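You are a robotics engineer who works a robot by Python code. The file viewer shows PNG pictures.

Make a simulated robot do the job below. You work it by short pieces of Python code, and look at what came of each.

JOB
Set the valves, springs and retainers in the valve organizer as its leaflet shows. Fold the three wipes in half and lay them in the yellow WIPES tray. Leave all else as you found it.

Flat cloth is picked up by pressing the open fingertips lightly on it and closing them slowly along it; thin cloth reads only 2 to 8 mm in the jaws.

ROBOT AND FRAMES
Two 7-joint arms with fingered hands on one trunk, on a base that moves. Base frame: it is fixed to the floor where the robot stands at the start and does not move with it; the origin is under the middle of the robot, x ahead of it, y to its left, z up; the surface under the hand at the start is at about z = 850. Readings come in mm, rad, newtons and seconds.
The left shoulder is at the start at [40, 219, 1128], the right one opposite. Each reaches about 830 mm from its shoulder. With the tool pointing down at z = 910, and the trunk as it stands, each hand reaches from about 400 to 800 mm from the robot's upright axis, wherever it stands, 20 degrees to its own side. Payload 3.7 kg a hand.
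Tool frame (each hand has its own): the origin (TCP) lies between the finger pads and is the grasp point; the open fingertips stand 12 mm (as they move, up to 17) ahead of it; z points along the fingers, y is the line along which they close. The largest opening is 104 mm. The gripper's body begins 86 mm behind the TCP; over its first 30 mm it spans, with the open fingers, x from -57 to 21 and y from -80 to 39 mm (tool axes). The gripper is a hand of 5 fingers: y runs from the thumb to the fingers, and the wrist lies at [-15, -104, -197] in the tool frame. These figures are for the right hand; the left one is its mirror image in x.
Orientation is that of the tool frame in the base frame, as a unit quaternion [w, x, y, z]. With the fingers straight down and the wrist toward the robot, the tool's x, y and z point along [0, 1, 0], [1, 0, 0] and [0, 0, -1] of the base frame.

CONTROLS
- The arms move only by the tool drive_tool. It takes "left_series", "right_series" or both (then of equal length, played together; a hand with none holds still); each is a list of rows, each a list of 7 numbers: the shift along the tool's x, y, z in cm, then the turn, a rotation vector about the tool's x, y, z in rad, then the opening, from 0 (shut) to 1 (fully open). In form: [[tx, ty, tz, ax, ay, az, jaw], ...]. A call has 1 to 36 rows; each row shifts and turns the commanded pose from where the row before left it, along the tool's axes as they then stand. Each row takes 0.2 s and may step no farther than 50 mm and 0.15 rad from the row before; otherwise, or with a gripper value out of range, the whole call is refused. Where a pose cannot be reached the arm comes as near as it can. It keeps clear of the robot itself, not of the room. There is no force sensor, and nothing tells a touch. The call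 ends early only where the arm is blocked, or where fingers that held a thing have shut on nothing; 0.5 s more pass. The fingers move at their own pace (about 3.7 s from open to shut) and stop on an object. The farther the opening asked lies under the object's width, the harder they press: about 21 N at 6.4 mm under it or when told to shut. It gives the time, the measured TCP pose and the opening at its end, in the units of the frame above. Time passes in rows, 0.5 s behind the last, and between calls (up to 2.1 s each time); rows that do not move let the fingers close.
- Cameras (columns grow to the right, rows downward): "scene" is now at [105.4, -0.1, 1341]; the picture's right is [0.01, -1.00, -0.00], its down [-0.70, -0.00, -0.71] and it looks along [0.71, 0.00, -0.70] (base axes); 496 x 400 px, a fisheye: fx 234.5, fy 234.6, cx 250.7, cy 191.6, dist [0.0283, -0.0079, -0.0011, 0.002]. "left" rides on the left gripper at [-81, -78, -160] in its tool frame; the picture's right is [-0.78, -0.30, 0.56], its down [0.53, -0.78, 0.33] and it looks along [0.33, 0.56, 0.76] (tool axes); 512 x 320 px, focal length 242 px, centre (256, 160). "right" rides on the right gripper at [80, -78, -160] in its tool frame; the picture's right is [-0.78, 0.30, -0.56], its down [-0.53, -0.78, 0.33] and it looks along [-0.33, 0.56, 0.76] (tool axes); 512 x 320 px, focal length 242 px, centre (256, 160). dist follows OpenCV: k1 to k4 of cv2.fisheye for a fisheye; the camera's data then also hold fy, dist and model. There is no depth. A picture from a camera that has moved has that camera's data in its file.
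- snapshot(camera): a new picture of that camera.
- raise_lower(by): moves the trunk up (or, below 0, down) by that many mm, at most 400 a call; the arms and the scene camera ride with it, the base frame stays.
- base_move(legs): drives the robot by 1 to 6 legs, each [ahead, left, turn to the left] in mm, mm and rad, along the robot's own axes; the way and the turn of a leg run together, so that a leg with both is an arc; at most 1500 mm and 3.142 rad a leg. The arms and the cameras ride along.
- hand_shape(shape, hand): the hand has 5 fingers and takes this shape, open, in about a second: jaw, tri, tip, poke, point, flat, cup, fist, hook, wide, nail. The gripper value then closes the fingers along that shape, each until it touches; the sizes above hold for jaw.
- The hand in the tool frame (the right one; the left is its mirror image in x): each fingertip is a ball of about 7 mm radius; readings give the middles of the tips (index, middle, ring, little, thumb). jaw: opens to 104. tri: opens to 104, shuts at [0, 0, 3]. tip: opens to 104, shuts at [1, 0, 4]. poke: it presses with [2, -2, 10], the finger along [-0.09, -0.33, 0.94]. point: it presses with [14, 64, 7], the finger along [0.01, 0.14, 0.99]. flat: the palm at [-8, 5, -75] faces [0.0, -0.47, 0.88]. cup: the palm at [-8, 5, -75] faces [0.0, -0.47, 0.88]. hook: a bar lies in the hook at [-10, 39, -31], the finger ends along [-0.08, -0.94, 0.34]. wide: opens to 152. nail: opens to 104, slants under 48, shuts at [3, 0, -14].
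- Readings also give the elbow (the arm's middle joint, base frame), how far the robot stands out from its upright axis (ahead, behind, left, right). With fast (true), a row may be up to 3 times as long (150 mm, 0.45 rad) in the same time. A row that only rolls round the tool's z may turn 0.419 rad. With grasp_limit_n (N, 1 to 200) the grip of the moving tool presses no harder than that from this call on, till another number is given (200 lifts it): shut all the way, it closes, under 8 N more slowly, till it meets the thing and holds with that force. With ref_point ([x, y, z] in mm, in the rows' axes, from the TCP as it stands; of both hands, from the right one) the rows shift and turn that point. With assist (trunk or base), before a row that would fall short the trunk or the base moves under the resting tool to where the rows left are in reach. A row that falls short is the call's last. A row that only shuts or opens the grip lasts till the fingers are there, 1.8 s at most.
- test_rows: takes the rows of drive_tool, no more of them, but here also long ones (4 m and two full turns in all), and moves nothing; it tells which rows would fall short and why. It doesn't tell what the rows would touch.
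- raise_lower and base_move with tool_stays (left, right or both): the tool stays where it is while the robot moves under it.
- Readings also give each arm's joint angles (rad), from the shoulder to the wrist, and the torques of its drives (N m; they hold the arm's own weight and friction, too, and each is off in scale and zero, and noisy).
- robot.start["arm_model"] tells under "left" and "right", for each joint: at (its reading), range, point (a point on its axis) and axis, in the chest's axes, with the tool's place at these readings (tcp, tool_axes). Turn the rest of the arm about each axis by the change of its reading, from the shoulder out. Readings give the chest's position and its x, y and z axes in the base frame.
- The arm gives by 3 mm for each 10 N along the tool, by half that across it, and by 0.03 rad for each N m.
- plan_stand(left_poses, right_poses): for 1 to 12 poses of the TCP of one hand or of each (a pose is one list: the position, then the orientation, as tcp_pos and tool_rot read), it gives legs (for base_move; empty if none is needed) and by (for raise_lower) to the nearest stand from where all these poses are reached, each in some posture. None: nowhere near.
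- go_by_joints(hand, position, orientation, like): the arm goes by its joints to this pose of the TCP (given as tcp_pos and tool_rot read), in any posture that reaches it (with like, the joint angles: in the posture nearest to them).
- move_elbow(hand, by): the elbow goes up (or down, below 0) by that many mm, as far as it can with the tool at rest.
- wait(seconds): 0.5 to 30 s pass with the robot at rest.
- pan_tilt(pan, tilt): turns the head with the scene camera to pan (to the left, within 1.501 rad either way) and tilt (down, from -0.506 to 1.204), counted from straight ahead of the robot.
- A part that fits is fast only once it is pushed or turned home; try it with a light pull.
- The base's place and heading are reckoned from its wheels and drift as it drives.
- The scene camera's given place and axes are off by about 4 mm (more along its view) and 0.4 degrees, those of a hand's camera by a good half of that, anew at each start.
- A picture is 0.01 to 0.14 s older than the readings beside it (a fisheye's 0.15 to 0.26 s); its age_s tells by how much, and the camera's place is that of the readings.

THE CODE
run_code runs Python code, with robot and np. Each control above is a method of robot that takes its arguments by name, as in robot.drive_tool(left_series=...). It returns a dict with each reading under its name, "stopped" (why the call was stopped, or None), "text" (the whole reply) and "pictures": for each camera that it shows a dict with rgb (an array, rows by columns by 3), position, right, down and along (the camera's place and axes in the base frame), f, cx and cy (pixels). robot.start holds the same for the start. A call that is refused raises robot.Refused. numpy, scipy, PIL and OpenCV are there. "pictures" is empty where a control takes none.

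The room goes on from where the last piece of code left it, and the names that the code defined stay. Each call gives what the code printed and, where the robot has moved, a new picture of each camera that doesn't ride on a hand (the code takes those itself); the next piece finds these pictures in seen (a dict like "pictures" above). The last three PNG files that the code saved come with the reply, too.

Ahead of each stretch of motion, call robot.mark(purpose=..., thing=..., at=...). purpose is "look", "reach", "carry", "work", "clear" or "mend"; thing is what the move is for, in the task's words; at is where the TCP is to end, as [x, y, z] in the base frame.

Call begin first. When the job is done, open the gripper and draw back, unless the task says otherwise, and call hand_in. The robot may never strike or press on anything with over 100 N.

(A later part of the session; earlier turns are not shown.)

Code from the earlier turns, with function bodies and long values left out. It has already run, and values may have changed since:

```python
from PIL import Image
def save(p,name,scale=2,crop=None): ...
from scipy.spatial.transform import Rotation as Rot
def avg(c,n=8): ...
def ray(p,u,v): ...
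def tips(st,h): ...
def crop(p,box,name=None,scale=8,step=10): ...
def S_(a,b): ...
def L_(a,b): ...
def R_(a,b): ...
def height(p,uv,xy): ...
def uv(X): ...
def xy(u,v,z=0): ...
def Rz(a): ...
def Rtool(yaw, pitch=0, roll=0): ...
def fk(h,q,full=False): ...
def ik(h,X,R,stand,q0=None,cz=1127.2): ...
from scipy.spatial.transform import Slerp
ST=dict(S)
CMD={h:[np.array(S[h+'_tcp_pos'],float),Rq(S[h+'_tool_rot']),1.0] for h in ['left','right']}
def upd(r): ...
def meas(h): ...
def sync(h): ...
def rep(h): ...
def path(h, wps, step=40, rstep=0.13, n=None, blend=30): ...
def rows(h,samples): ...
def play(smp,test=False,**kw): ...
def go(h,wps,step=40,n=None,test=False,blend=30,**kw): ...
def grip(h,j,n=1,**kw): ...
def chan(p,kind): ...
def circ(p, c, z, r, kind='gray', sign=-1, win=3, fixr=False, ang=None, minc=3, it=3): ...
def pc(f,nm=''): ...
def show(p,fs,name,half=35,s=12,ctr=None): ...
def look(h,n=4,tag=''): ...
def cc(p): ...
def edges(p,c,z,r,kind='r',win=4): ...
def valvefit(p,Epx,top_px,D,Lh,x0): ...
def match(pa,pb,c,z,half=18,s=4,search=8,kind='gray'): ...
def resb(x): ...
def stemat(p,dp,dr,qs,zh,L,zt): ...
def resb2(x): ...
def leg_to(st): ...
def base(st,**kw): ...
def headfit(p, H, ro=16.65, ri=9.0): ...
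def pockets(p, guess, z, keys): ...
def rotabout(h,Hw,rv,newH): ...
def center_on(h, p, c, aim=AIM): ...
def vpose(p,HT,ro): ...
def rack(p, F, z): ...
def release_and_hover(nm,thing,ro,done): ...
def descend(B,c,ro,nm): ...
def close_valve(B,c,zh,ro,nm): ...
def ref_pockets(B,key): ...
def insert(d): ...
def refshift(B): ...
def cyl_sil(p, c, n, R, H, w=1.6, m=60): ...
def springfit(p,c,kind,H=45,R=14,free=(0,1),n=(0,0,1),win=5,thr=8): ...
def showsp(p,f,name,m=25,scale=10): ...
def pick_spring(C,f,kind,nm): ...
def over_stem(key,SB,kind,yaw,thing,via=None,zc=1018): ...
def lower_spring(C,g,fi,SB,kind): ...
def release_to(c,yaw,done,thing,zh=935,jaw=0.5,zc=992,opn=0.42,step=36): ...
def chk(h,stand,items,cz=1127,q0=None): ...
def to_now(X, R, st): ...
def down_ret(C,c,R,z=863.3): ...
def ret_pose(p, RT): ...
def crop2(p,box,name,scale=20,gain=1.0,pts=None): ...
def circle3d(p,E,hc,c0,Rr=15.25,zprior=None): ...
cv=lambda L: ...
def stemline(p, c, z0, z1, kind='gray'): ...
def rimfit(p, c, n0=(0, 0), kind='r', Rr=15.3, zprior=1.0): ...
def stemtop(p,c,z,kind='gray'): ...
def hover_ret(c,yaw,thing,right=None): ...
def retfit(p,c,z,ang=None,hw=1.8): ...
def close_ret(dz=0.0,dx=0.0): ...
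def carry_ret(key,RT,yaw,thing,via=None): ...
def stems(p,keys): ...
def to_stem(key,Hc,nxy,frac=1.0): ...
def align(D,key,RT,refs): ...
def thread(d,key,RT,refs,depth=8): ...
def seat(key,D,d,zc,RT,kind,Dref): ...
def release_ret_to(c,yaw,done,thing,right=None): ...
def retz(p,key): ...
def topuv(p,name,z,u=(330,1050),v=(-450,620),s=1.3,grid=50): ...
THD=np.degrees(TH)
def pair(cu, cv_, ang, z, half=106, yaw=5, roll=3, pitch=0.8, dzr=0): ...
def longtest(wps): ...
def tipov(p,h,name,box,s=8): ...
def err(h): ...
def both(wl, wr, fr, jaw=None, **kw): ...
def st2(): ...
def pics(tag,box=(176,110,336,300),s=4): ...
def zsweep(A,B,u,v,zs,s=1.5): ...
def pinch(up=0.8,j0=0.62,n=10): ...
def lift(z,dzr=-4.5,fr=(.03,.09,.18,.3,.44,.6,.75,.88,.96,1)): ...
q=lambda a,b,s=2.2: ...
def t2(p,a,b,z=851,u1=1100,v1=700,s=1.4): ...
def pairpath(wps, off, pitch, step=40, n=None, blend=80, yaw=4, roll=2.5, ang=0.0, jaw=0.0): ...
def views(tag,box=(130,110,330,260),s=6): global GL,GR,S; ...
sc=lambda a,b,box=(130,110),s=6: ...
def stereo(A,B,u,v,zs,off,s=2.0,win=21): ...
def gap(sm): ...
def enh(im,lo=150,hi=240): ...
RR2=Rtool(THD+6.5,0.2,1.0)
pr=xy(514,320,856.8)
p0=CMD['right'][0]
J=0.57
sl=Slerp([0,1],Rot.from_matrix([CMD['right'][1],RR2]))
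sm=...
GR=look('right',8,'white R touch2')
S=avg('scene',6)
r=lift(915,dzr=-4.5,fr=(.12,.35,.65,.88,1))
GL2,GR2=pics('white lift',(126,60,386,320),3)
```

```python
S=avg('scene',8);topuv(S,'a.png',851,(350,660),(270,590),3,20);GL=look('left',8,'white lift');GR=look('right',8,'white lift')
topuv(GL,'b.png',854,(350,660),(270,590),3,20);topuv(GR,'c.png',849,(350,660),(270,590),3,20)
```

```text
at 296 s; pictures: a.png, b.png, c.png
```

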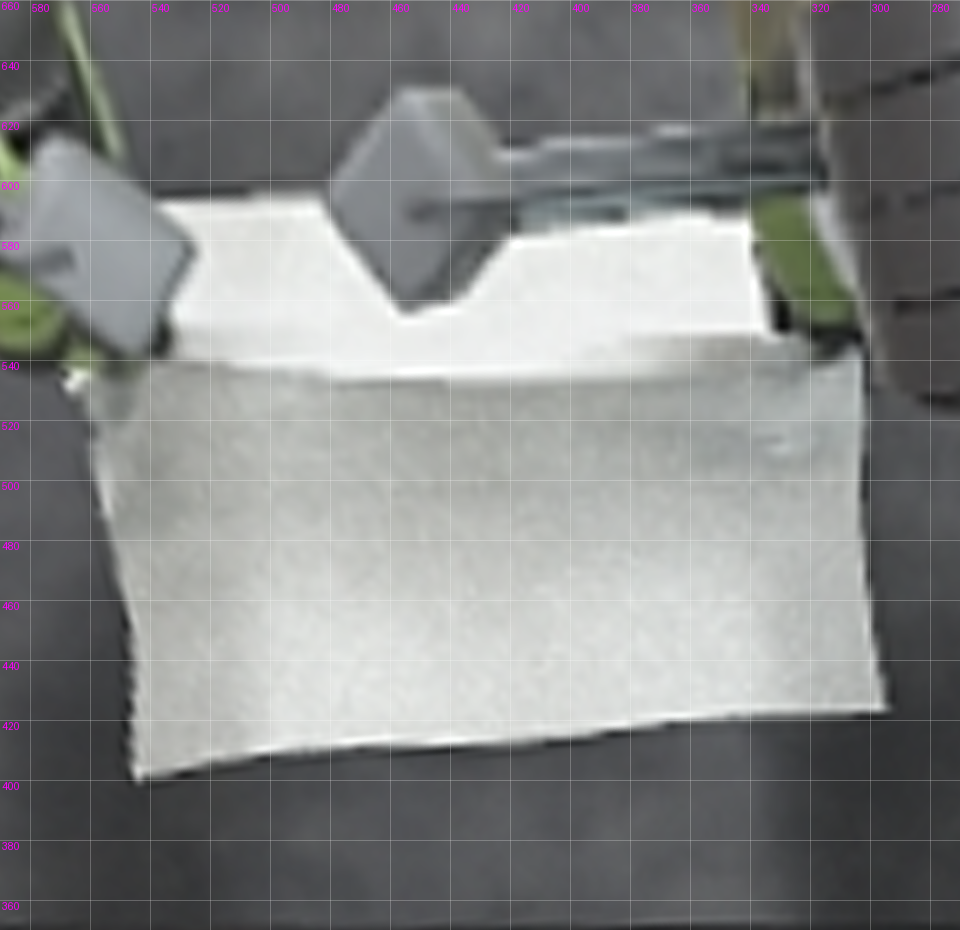

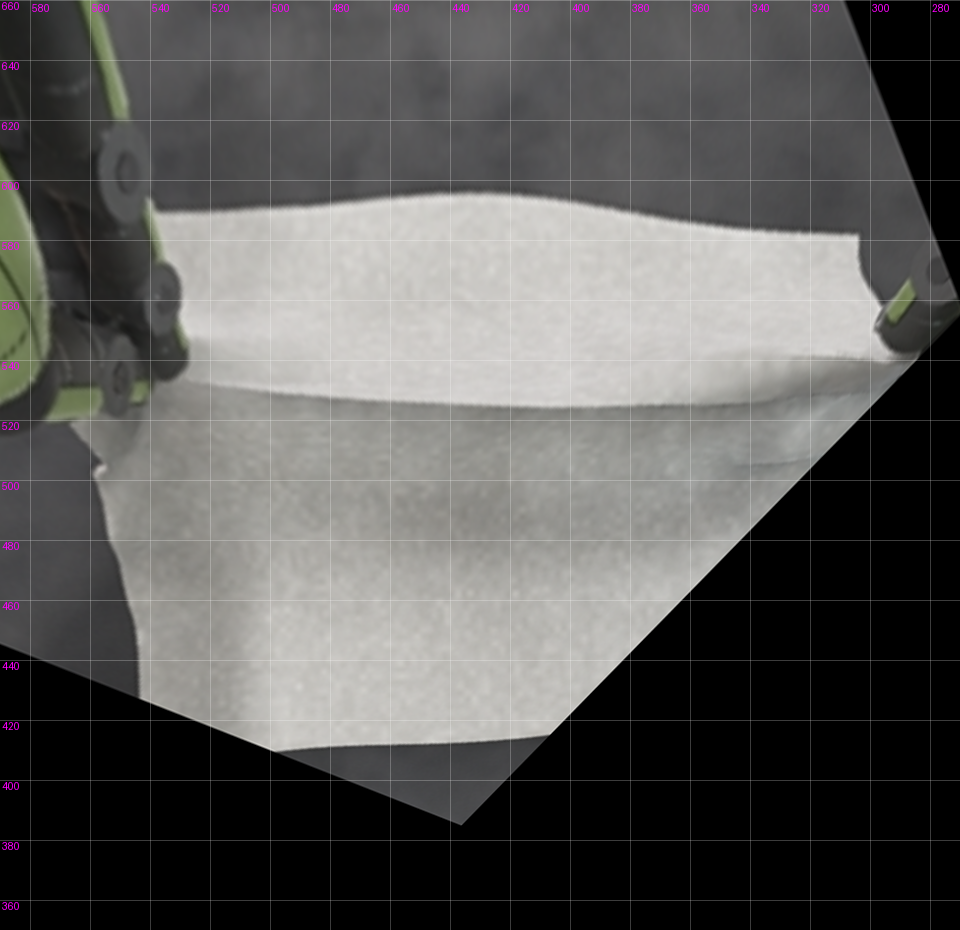

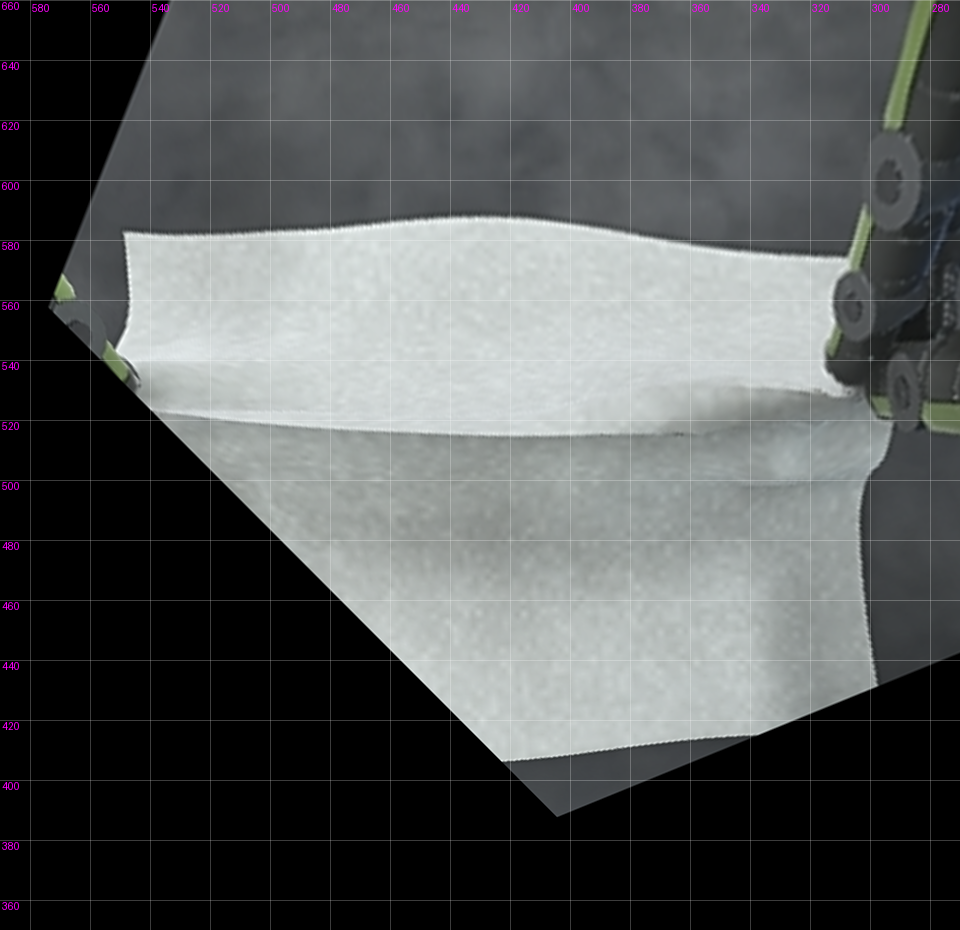

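```python
sm=pairpath([xy(516,523,990),xy(560,525,1060)],(-9,-203,-2),8,step=25,blend=30,yaw=5.5,roll=1.0)
print(gap(sm));r=play(sm);print(r['stopped']);st2();views('white hang',(110,130,310,300),6)
```

```text
[0, 0, 1, 1, 2, 2, 3, 3]
left t 297.6 pos [ 683.   346.3 1059.3] err [-1.8 -0.4 -0.7] rot err [ 0.003 -0.001 -0.005] w 0.0
right t 297.6 pos [ 618.4  153.4 1058. ] err [-0.8 -1.   0. ] rot err [ 0.002 -0.008  0.006] w 0.8
None
left err [-1.8 -0.4 -0.7] w 0.0 [[-7.6, -2.2, 2.8], [10.0, -8.9, 0.7], [-0.5, -7.3, -0.2]] [9.92, -0.29, 5.87, -2.71, -0.59, 0.28, 0.05]
right err [-0.8 -1.   0. ] w 0.8 [[8.6, -2.4, 2.0], [-7.9, -0.2, 0.6], [0.1, -11.2, 1.4]] [12.38, 0.3, 5.58, -1.18, -0.91, 0.02, 0.05]
at 298 s; pictures: scene, a.png, b.png, c.png
```

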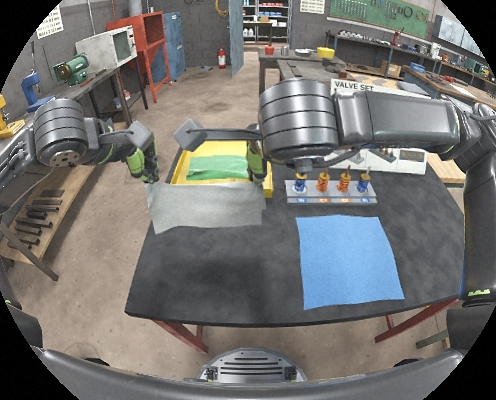

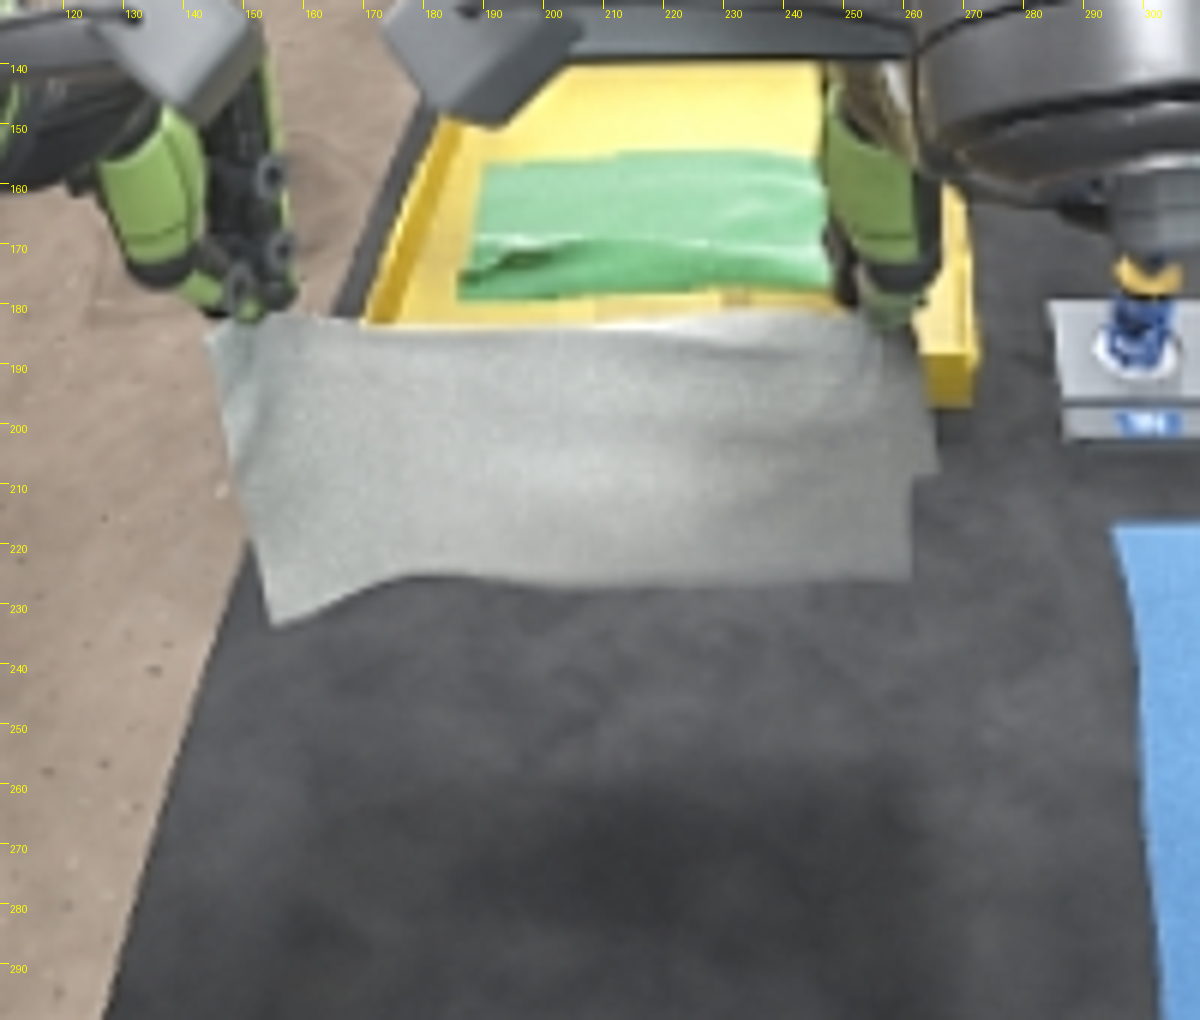

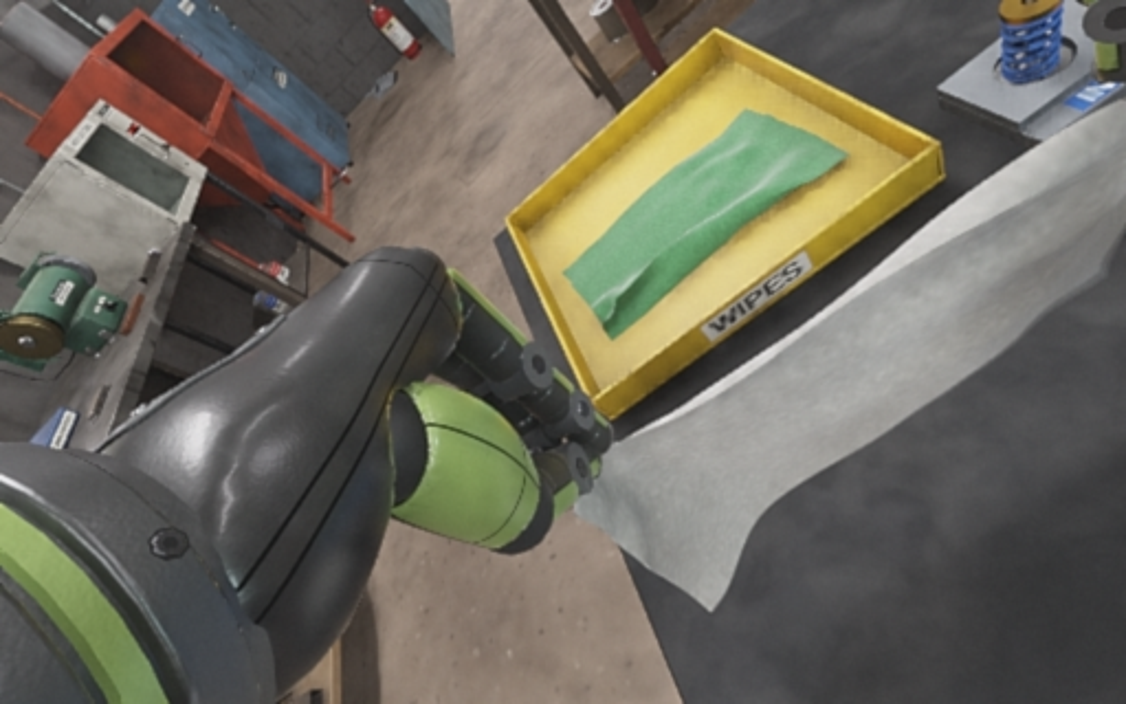

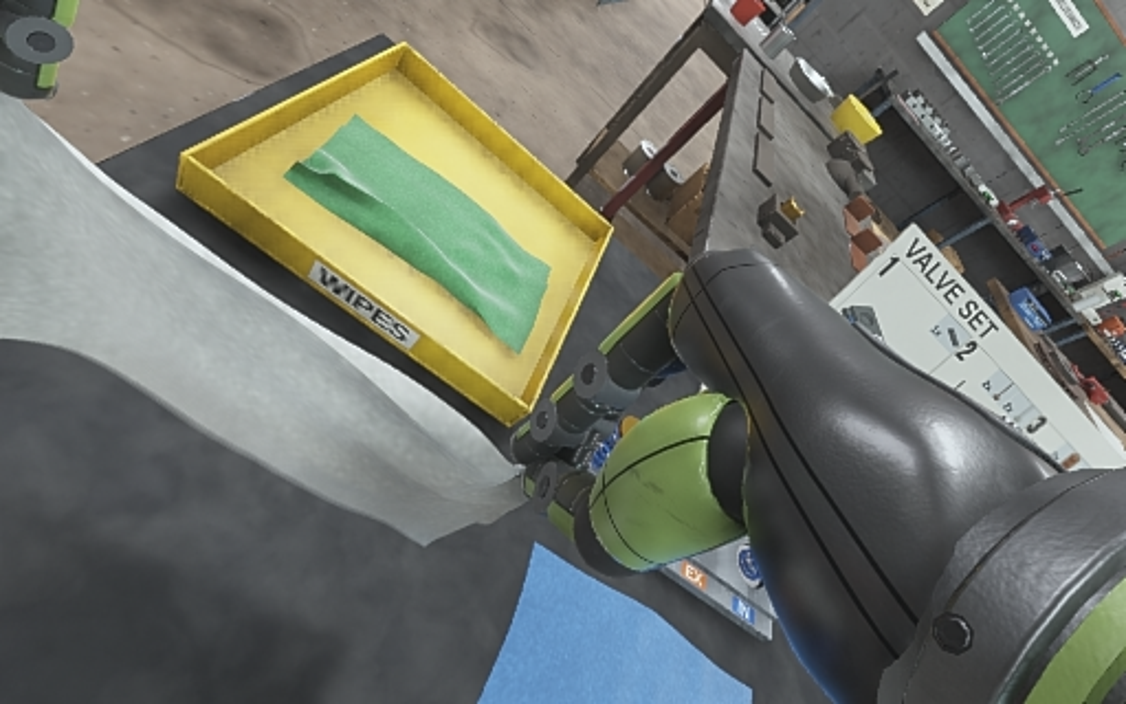

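```python
def tri3(items):
    # items: (picture,u,v,offset) ; offset moves that camera into the left hand's frame
    A=np.zeros((3,3));b=np.zeros(3);L=[]
    for p,a,c,off in items:
        d=ray(p,a,c);d=d/np.linalg.norm(d);o=p['position']+off;M=np.eye(3)-np.outer(d,d);A+=M;b+=M@o;L.append((M,o))
    X=np.linalg.solve(A,b);return uv(X).round(1),X[2].round(1),[round(float(np.linalg.norm(M@(X-o))),1) for M,o in L]
OR=xy(9,2,5);OS=xy(-3,1,3);O0=np.zeros(3)
s2=lambda a,b:sc(a,b,(110,130))
print('L near',tri3([(GL,*q(711,612),O0),(S,*s2(273,628),OS)]))
print('R near',tri3([(GR,*q(424,547),OR),(S,*s2(910,580),OS),(GL,*q(1103,273),O0)]))
print('R far',tri3([(GR,*q(490,524),OR),(S,*s2(940,472),OS)]))
print('pinch L',[ (uv(x).round(),x[2].round()) for x in np.array(tips(ST,'left'))[[0,1,4]]],'R',[(uv(x+OR).round(),(x+OR)[2].round()) for x in np.array(tips(ST,'right'))[[0,1,4]]])
topuv(GL,'a.png',858,(690,1020),(260,600),3.2,20)
```

```text
L near (array([523.5, 552. ]), np.float64(916.6), [2.1, 2.1])
R near (array([567.5, 306.4]), np.float64(902.3), [0.6, 3.1, 3.7])
R far (array([572. , 297.6]), np.float64(959.2), [1.5, 1.5])
pinch L [(array([556., 517.]), np.float64(1056.0)), (array([551., 535.]), np.float64(1057.0)), (array([551., 524.]), np.float64(1058.0))] R [(array([557., 331.]), np.float64(1061.0)), (array([560., 315.]), np.float64(1062.0)), (array([549., 322.]), np.float64(1060.0))]
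at 298 s; pictures: a.png
```

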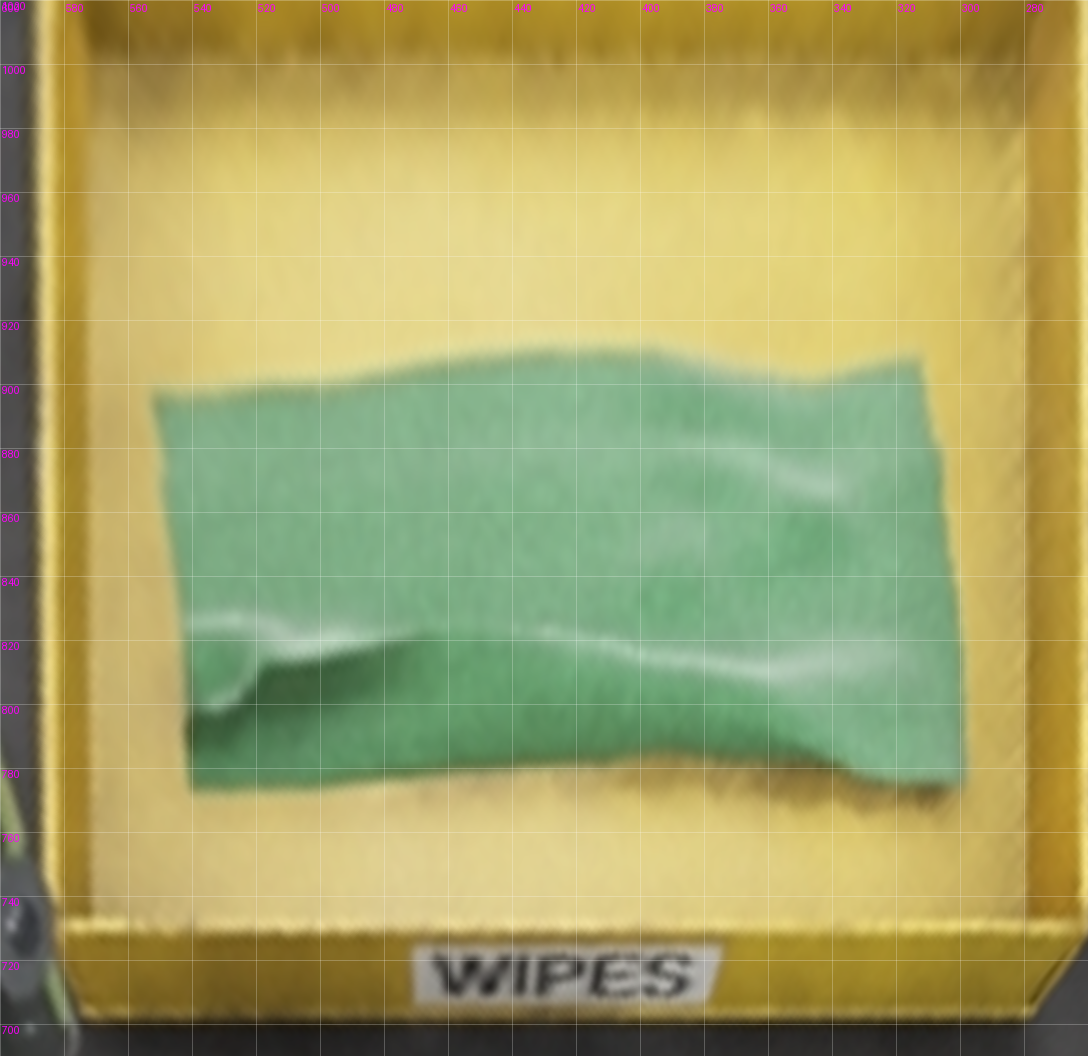

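```python
PIN={'left':np.array([0,-6.0,2.0]),'right':np.array([0,-6.5,1.5])}
def hp(h,u,v,z,pitch,yaw=5.0,roll=1.0):
    # hand pose that puts the pinch at (u,v,z) of the left hand's frame
    R=Rtool(THD-yaw,pitch,-roll) if h=='left' else Rtool(THD+yaw,pitch,roll)
    return xy(u,v,z)-R@PIN[h]-(OR if h=='right' else 0),R
def pinchpos(h):
    p,R=meas(h);X=p+R@PIN[h]+(OR if h=='right' else 0);return np.r_[uv(X),X[2]].round(1)
from scipy.interpolate import PchipInterpolator
def flow(keys,ns,jaw=0.0,ease=True):
    # keys: list of (uL,vL,zL,uR,vR,zR,pitch); first key is taken from the commanded pose; ns rows per leg
    def cur(h):
        X=CMD[h][0]+CMD[h][1]@PIN[h]+(OR if h=='right' else 0);return [*uv(X),X[2]]
    pit=np.degrees(np.arcsin((CMD['left'][1]@[0,1,0])[2]))
    K=np.array([[*cur('left'),*cur('right'),pit]]+[list(k) for k in keys],float);t=np.r_[0,np.cumsum(ns)].astype(float)
    tt=np.arange(1,t[-1]+1)
    if ease: K=np.r_[K[:1],K,K[-1:]];t=np.r_[-1,t,t[-1]+1]
    Q=PchipInterpolator(t,K)(tt)
    return {'left':[(*hp('left',*k[:3],k[6]),jaw) for k in Q],'right':[(*hp('right',*k[3:6],k[6]),jaw) for k in Q]}
print(pinchpos('left'),pinchpos('right'))
sm=flow([(740,524,1060,740,321,1070,20),(886,524,1022,886,321,1034,28)],[6,6])
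print(gap(sm));play(sm,test=True)
```

```text
[ 552.7  524.6 1056.5] [ 553.3  322.2 1060.6]
[2, 3, 4, 5, 7, 7, 8, 9, 9, 10, 10, 10]
every row is in reach
left fingertips at the last pose, as now bent (base frame): [[996.0, 244.0, 1023.0], [996.0, 263.0, 1023.0], [977.0, 288.0, 1083.0], [978.0, 301.0, 1085.0], [993.0, 253.0, 1024.0]]
right fingertips at the last pose, as now bent (base frame): [[935.0, 66.0, 1033.0], [934.0, 50.0, 1036.0], [895.0, 39.0, 1090.0], [890.0, 28.0, 1094.0], [926.0, 60.0, 1030.0]]
at 299 s; pictures: scene
```

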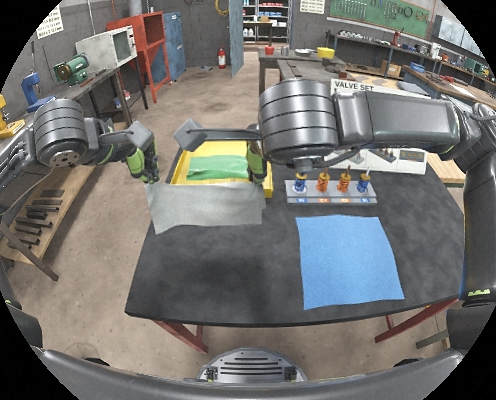

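```python
robot.mark(purpose='carry',thing='folded white wipe to the WIPES tray',at=[float(a) for a in xy(770,524,888)])
r=play(sm);print(r['stopped']);st2();print(pinchpos('left'),pinchpos('right'));views('white over tray',(150,90,300,215),8)
```

```text
left t 302.2 pos [1000.   251.7 1026.8] err [-1.5 -1.   0.2] rot err [ 0.004 -0.007 -0.004] w 0.0
right t 302.2 pos [ 934.7   58.4 1035.6] err [-1.5 -0.6  2.2] rot err [-0.003 -0.007  0.001] w 0.6
None
left err [-1.5 -1.   0.2] w 0.0 [[-7.6, -2.2, 2.8], [10.0, -8.9, 0.7], [-0.5, -7.3, -0.2]] [17.9, 0.75, 6.24, 1.6, -0.37, 0.68, 0.08]
right err [-1.5 -0.6  2.2] w 0.6 [[8.6, -2.4, 2.0], [-7.9, -0.2, 0.6], [0.1, -11.2, 1.4]] [19.23, 0.62, 5.48, 0.08, -0.66, -0.39, -0.01]
[ 884.8  522.6 1022.2] [ 884.8  320.  1036.2]
at 303 s; pictures: scene, a.png, b.png, c.png
```

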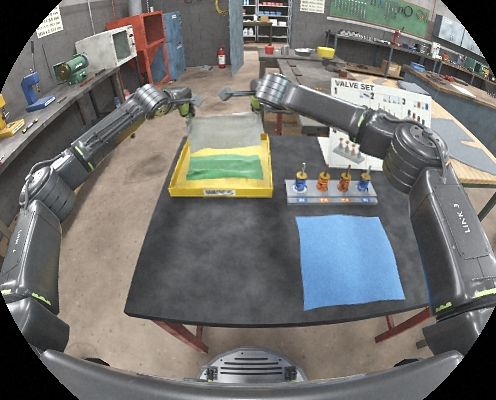

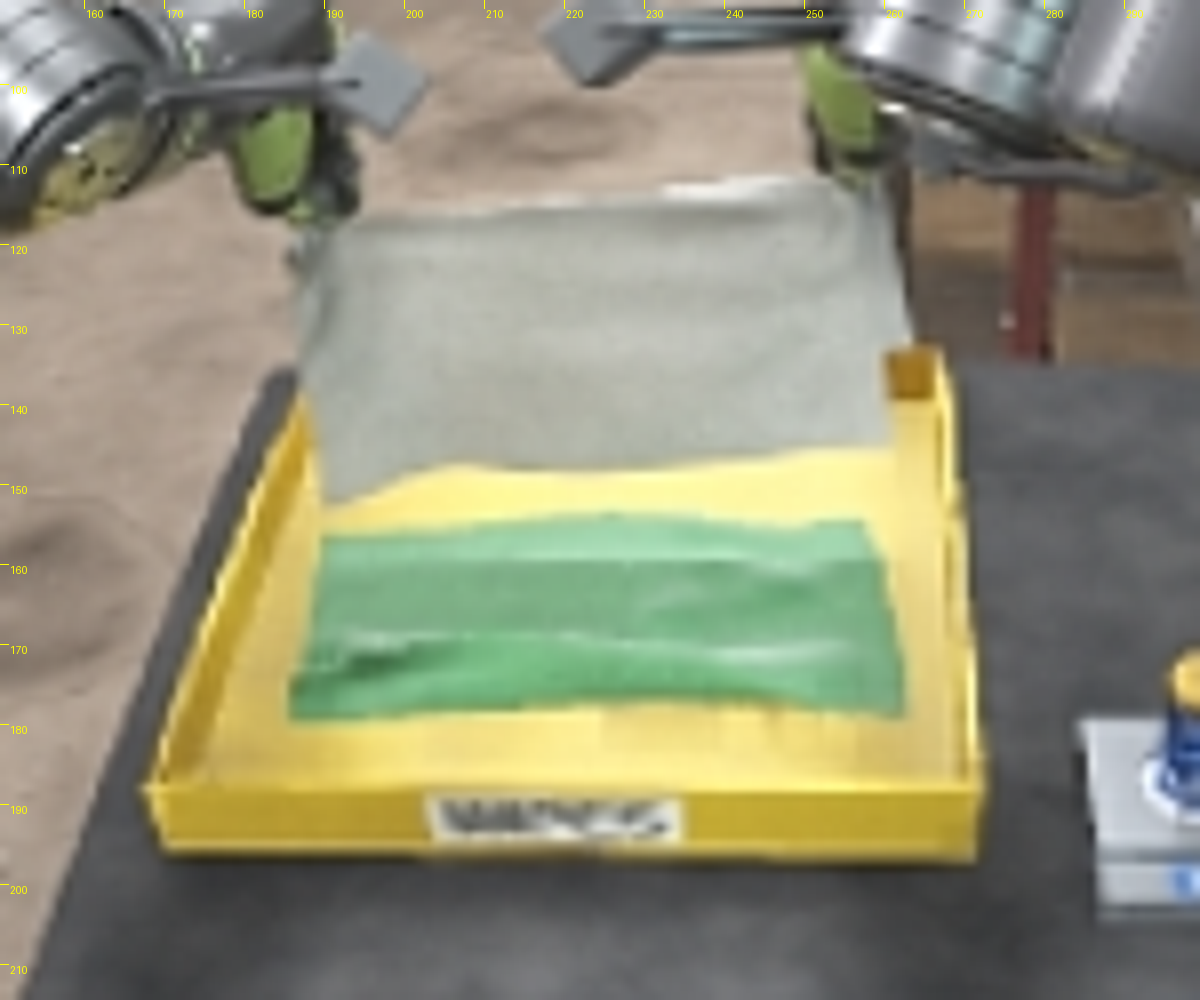

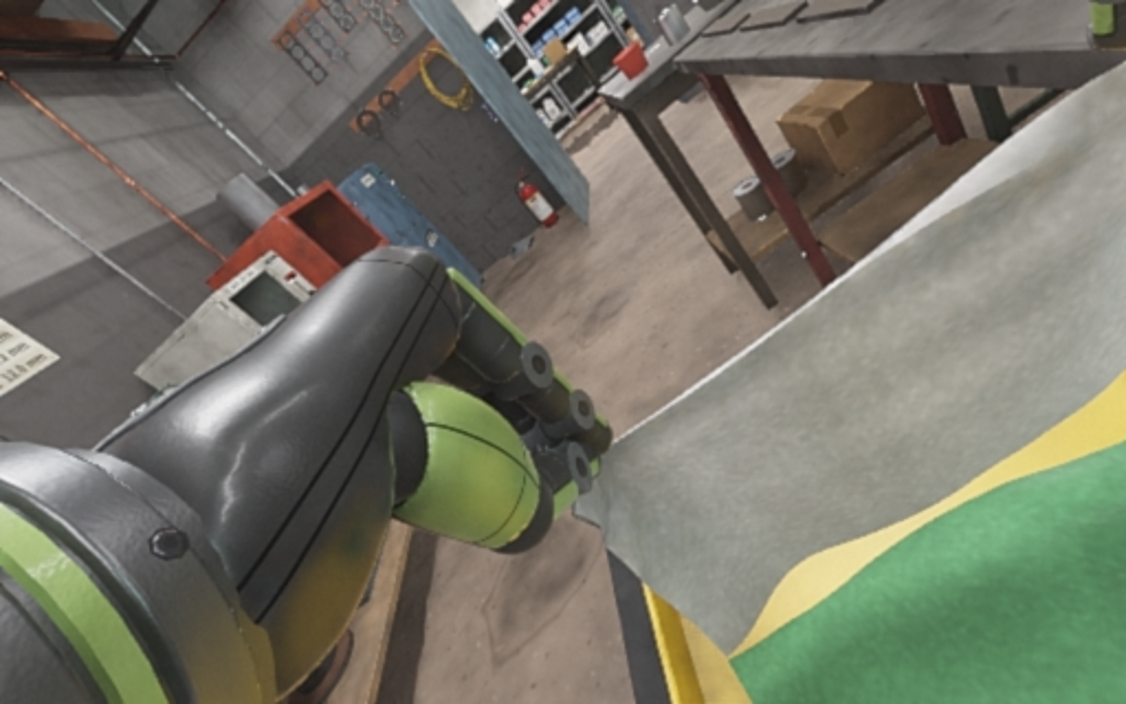

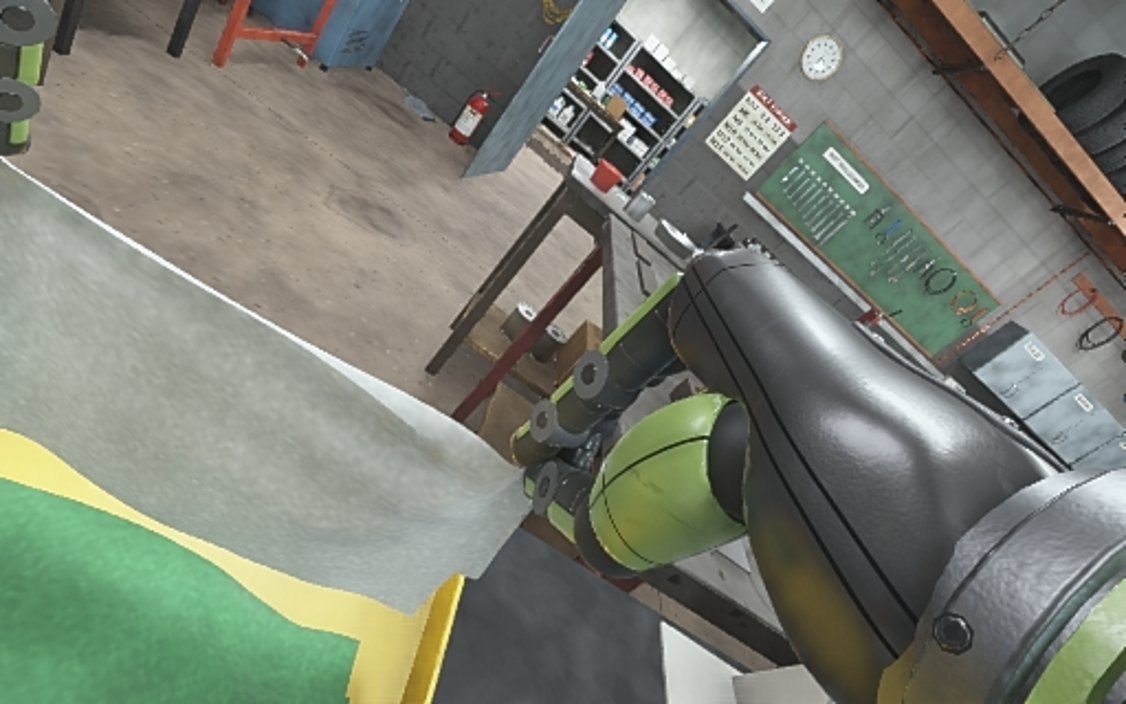

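```python
s2=lambda a,b:sc(a,b,(150,90),8)
print('L near',tri3([(GL,*q(728,659),O0),(S,*s2(322,505),OS)]))
print('R near',tri3([(GR,*q(412,615),OR),(S,*s2(890,450),OS)]))
print('R far',tri3([(GR,*q(481,578),OR),(S,*s2(914,347),OS)]))
def curve3(pa,pts,pb,offa,offb,ptsb):
    # points along an edge in pa, matched to a polyline in pb
    B=np.array(ptsb,float);B=np.concatenate([np.linspace(B[i],B[i+1],30) for i in range(len(B)-1)])
    for a in pts:
        res=[tri3([(pa,*a,offa),(pb,*b,offb)]) for b in B[::2]];k=int(np.argmin([r[2][0] for r in res]));print(res[k])
curve3(GL,[q(795,567),q(900,522),q(1000,462),q(1100,390)],S,O0,OS,[s2(322,505),s2(450,466),s2(600,472),s2(750,462),s2(820,449),s2(890,450)])
```

```text
L near (array([874. , 540.2]), np.float64(893.6), [1.3, 1.3])
R near (array([909.2, 301.2]), np.float64(895.6), [1.0, 1.0])
R far (array([904.9, 293. ]), np.float64(949.1), [1.3, 1.3])
(array([895. , 491.3]), np.float64(897.5), [0.7, 0.7])
(array([888.8, 443.1]), np.float64(899.4), [0.2, 0.2])
(array([892.2, 397.1]), np.float64(898.0), [0.1, 0.1])
(array([897.5, 351.6]), np.float64(899.6), [0.3, 0.3])
at 303 s; pictures: none, as the robot has not moved
```

```python
keys=[(889,525,997,889,322,1009,28),(876,525,986,876,322,998,28),(863,525,977,848,322,974,27),(879,525,968,880,322,954,26),(875,525,962,875,322,947,25),(822,525,921,832,322,912,18),(782,525,886,797,322,886,12)]
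sm=flow(keys,[3,2,3,3,1,4,5]);print(gap(sm))
robot.mark(purpose='carry',thing='lay the folded white wipe on the green one',at=[float(a) for a in sm['left'][-1][0]])
r=play(sm);print(r['stopped']);st2();print(pinchpos('left'),pinchpos('right'));views('white laid',(150,110,300,215),8)
```

```text
[10, 10, 10, 10, 10, 11, 12, 13, 13, 12, 12, 12, 11, 10, 8, 7, 6, 5, 5, 4, 4]
left t 307.2 pos [902.4 281.8 888.8] err [-0.6 -0.7 -0.4] rot err [-0.002 -0.004 -0.001] w 0.0
right t 307.2 pos [851.5  83.3 885.6] err [-0.6 -1.5  1.8] rot err [ 0.003 -0.005 -0.001] w 1.8
None
left err [-0.6 -0.7 -0.4] w 0.0 [[-7.6, -2.2, 2.8], [10.0, -8.9, 0.7], [-0.5, -7.3, -0.2]] [15.1, 1.54, 6.71, 1.04, -0.27, 0.48, 0.06]
right err [-0.6 -1.5  1.8] w 1.8 [[8.4, -3.6, 1.7], [-12.3, -1.2, 0.3], [-0.4, -10.6, -0.1]] [17.76, -0.16, 6.01, 0.27, -0.57, -0.24, -0.07]
[781.6 524.2 885.6] [796.9 320.5 887.8]
at 307 s; pictures: scene, a.png, b.png, c.png
```

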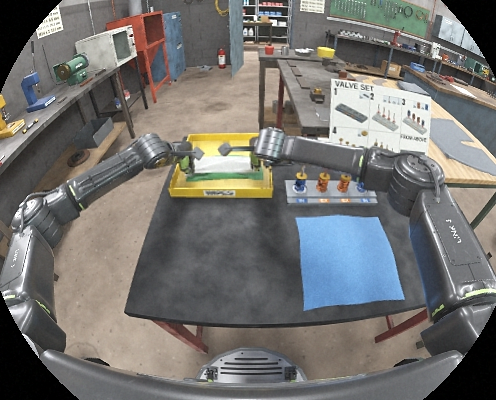

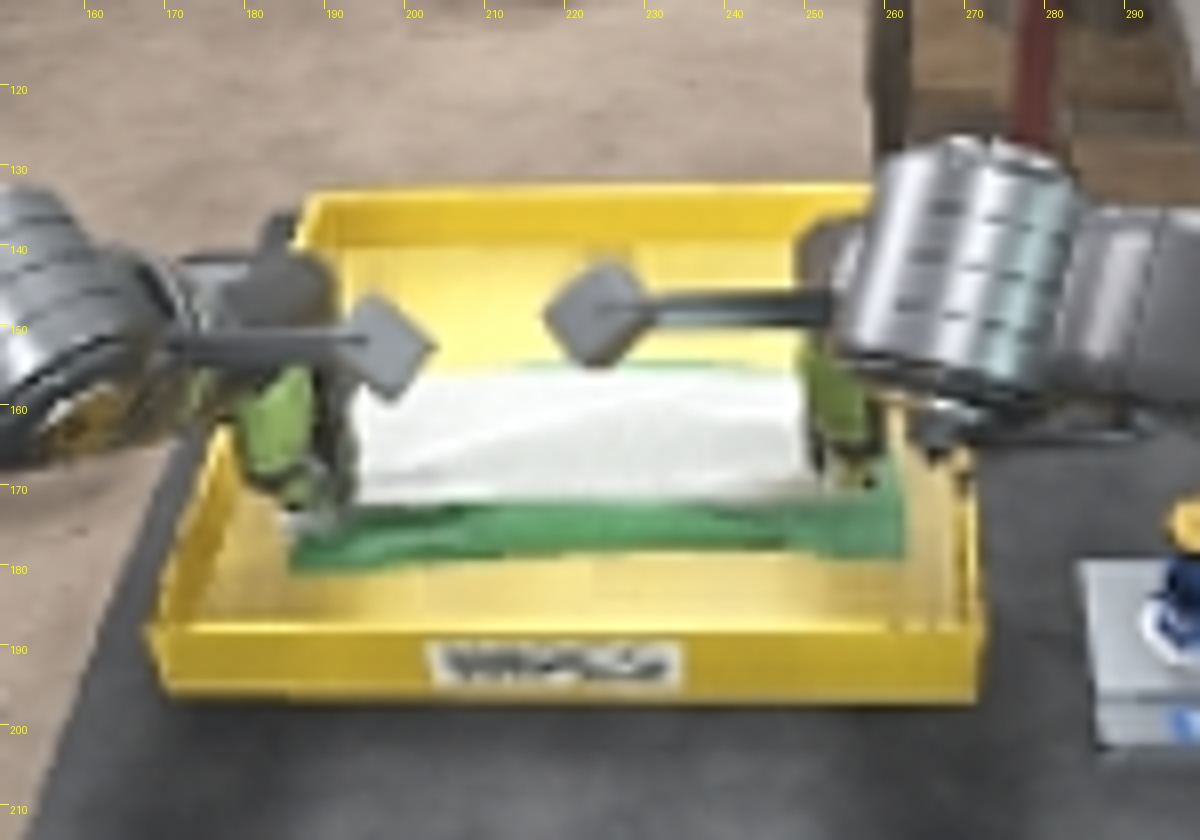

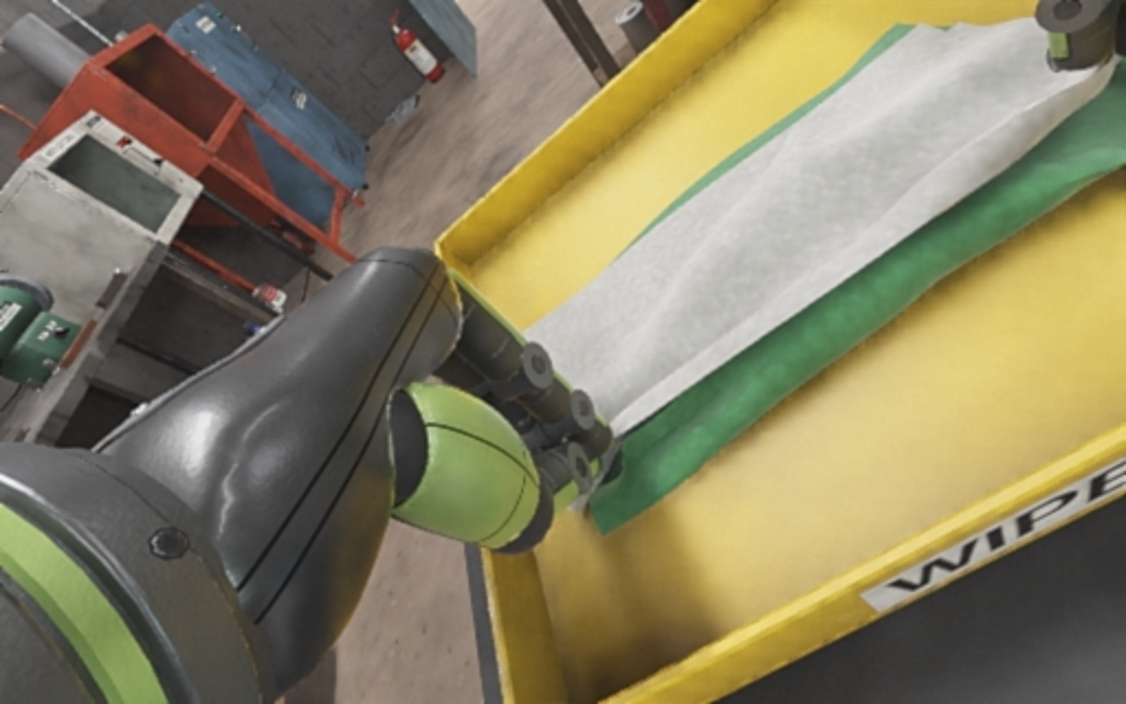

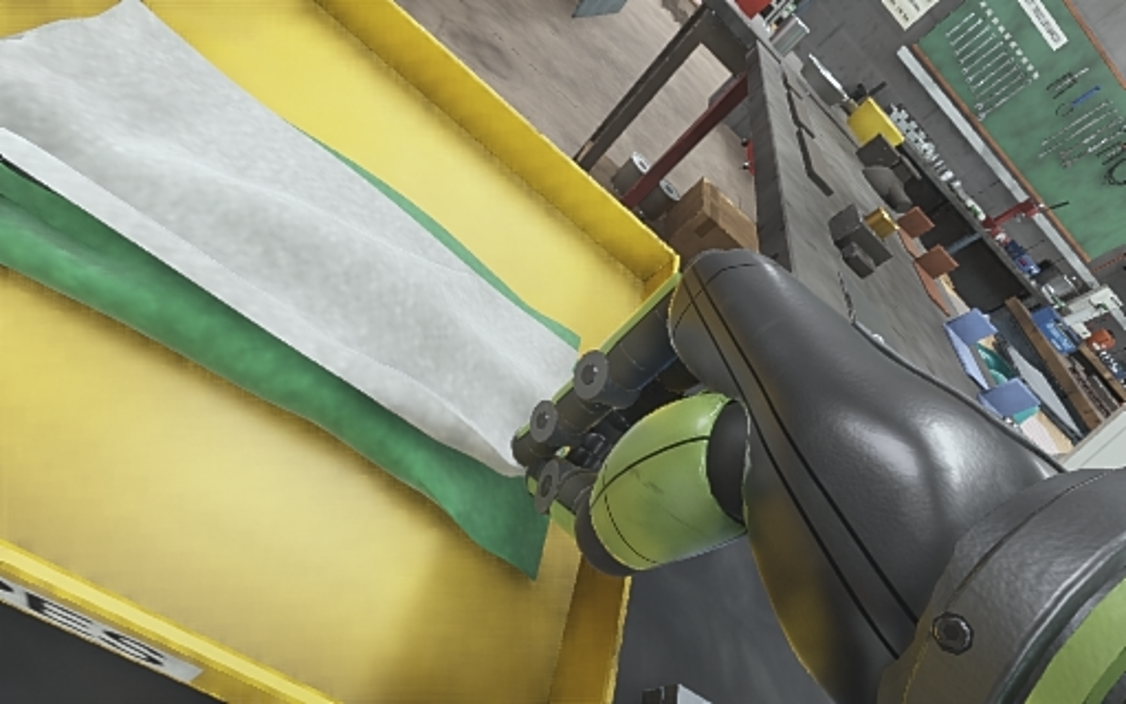

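```python
GL=look('left',20,'white laid');GR=look('right',20,'white laid')
def con(name,lo,hi):
    a=np.array(Image.open(name)).astype(float);Image.fromarray(np.clip((a-lo)*255/(hi-lo),0,255).astype(np.uint8)).save(name)
topuv(GL,'a.png',862,(750,940),(270,580),4,20);con('a.png',90,210);topuv(GR,'b.png',857,(741,931),(268,578),4,20);con('b.png',110,230)
crop(GL,(385,0,512,80),'c.png',10);con('c.png',90,210)
```

```text
at 307 s; pictures: a.png, b.png, c.png
```

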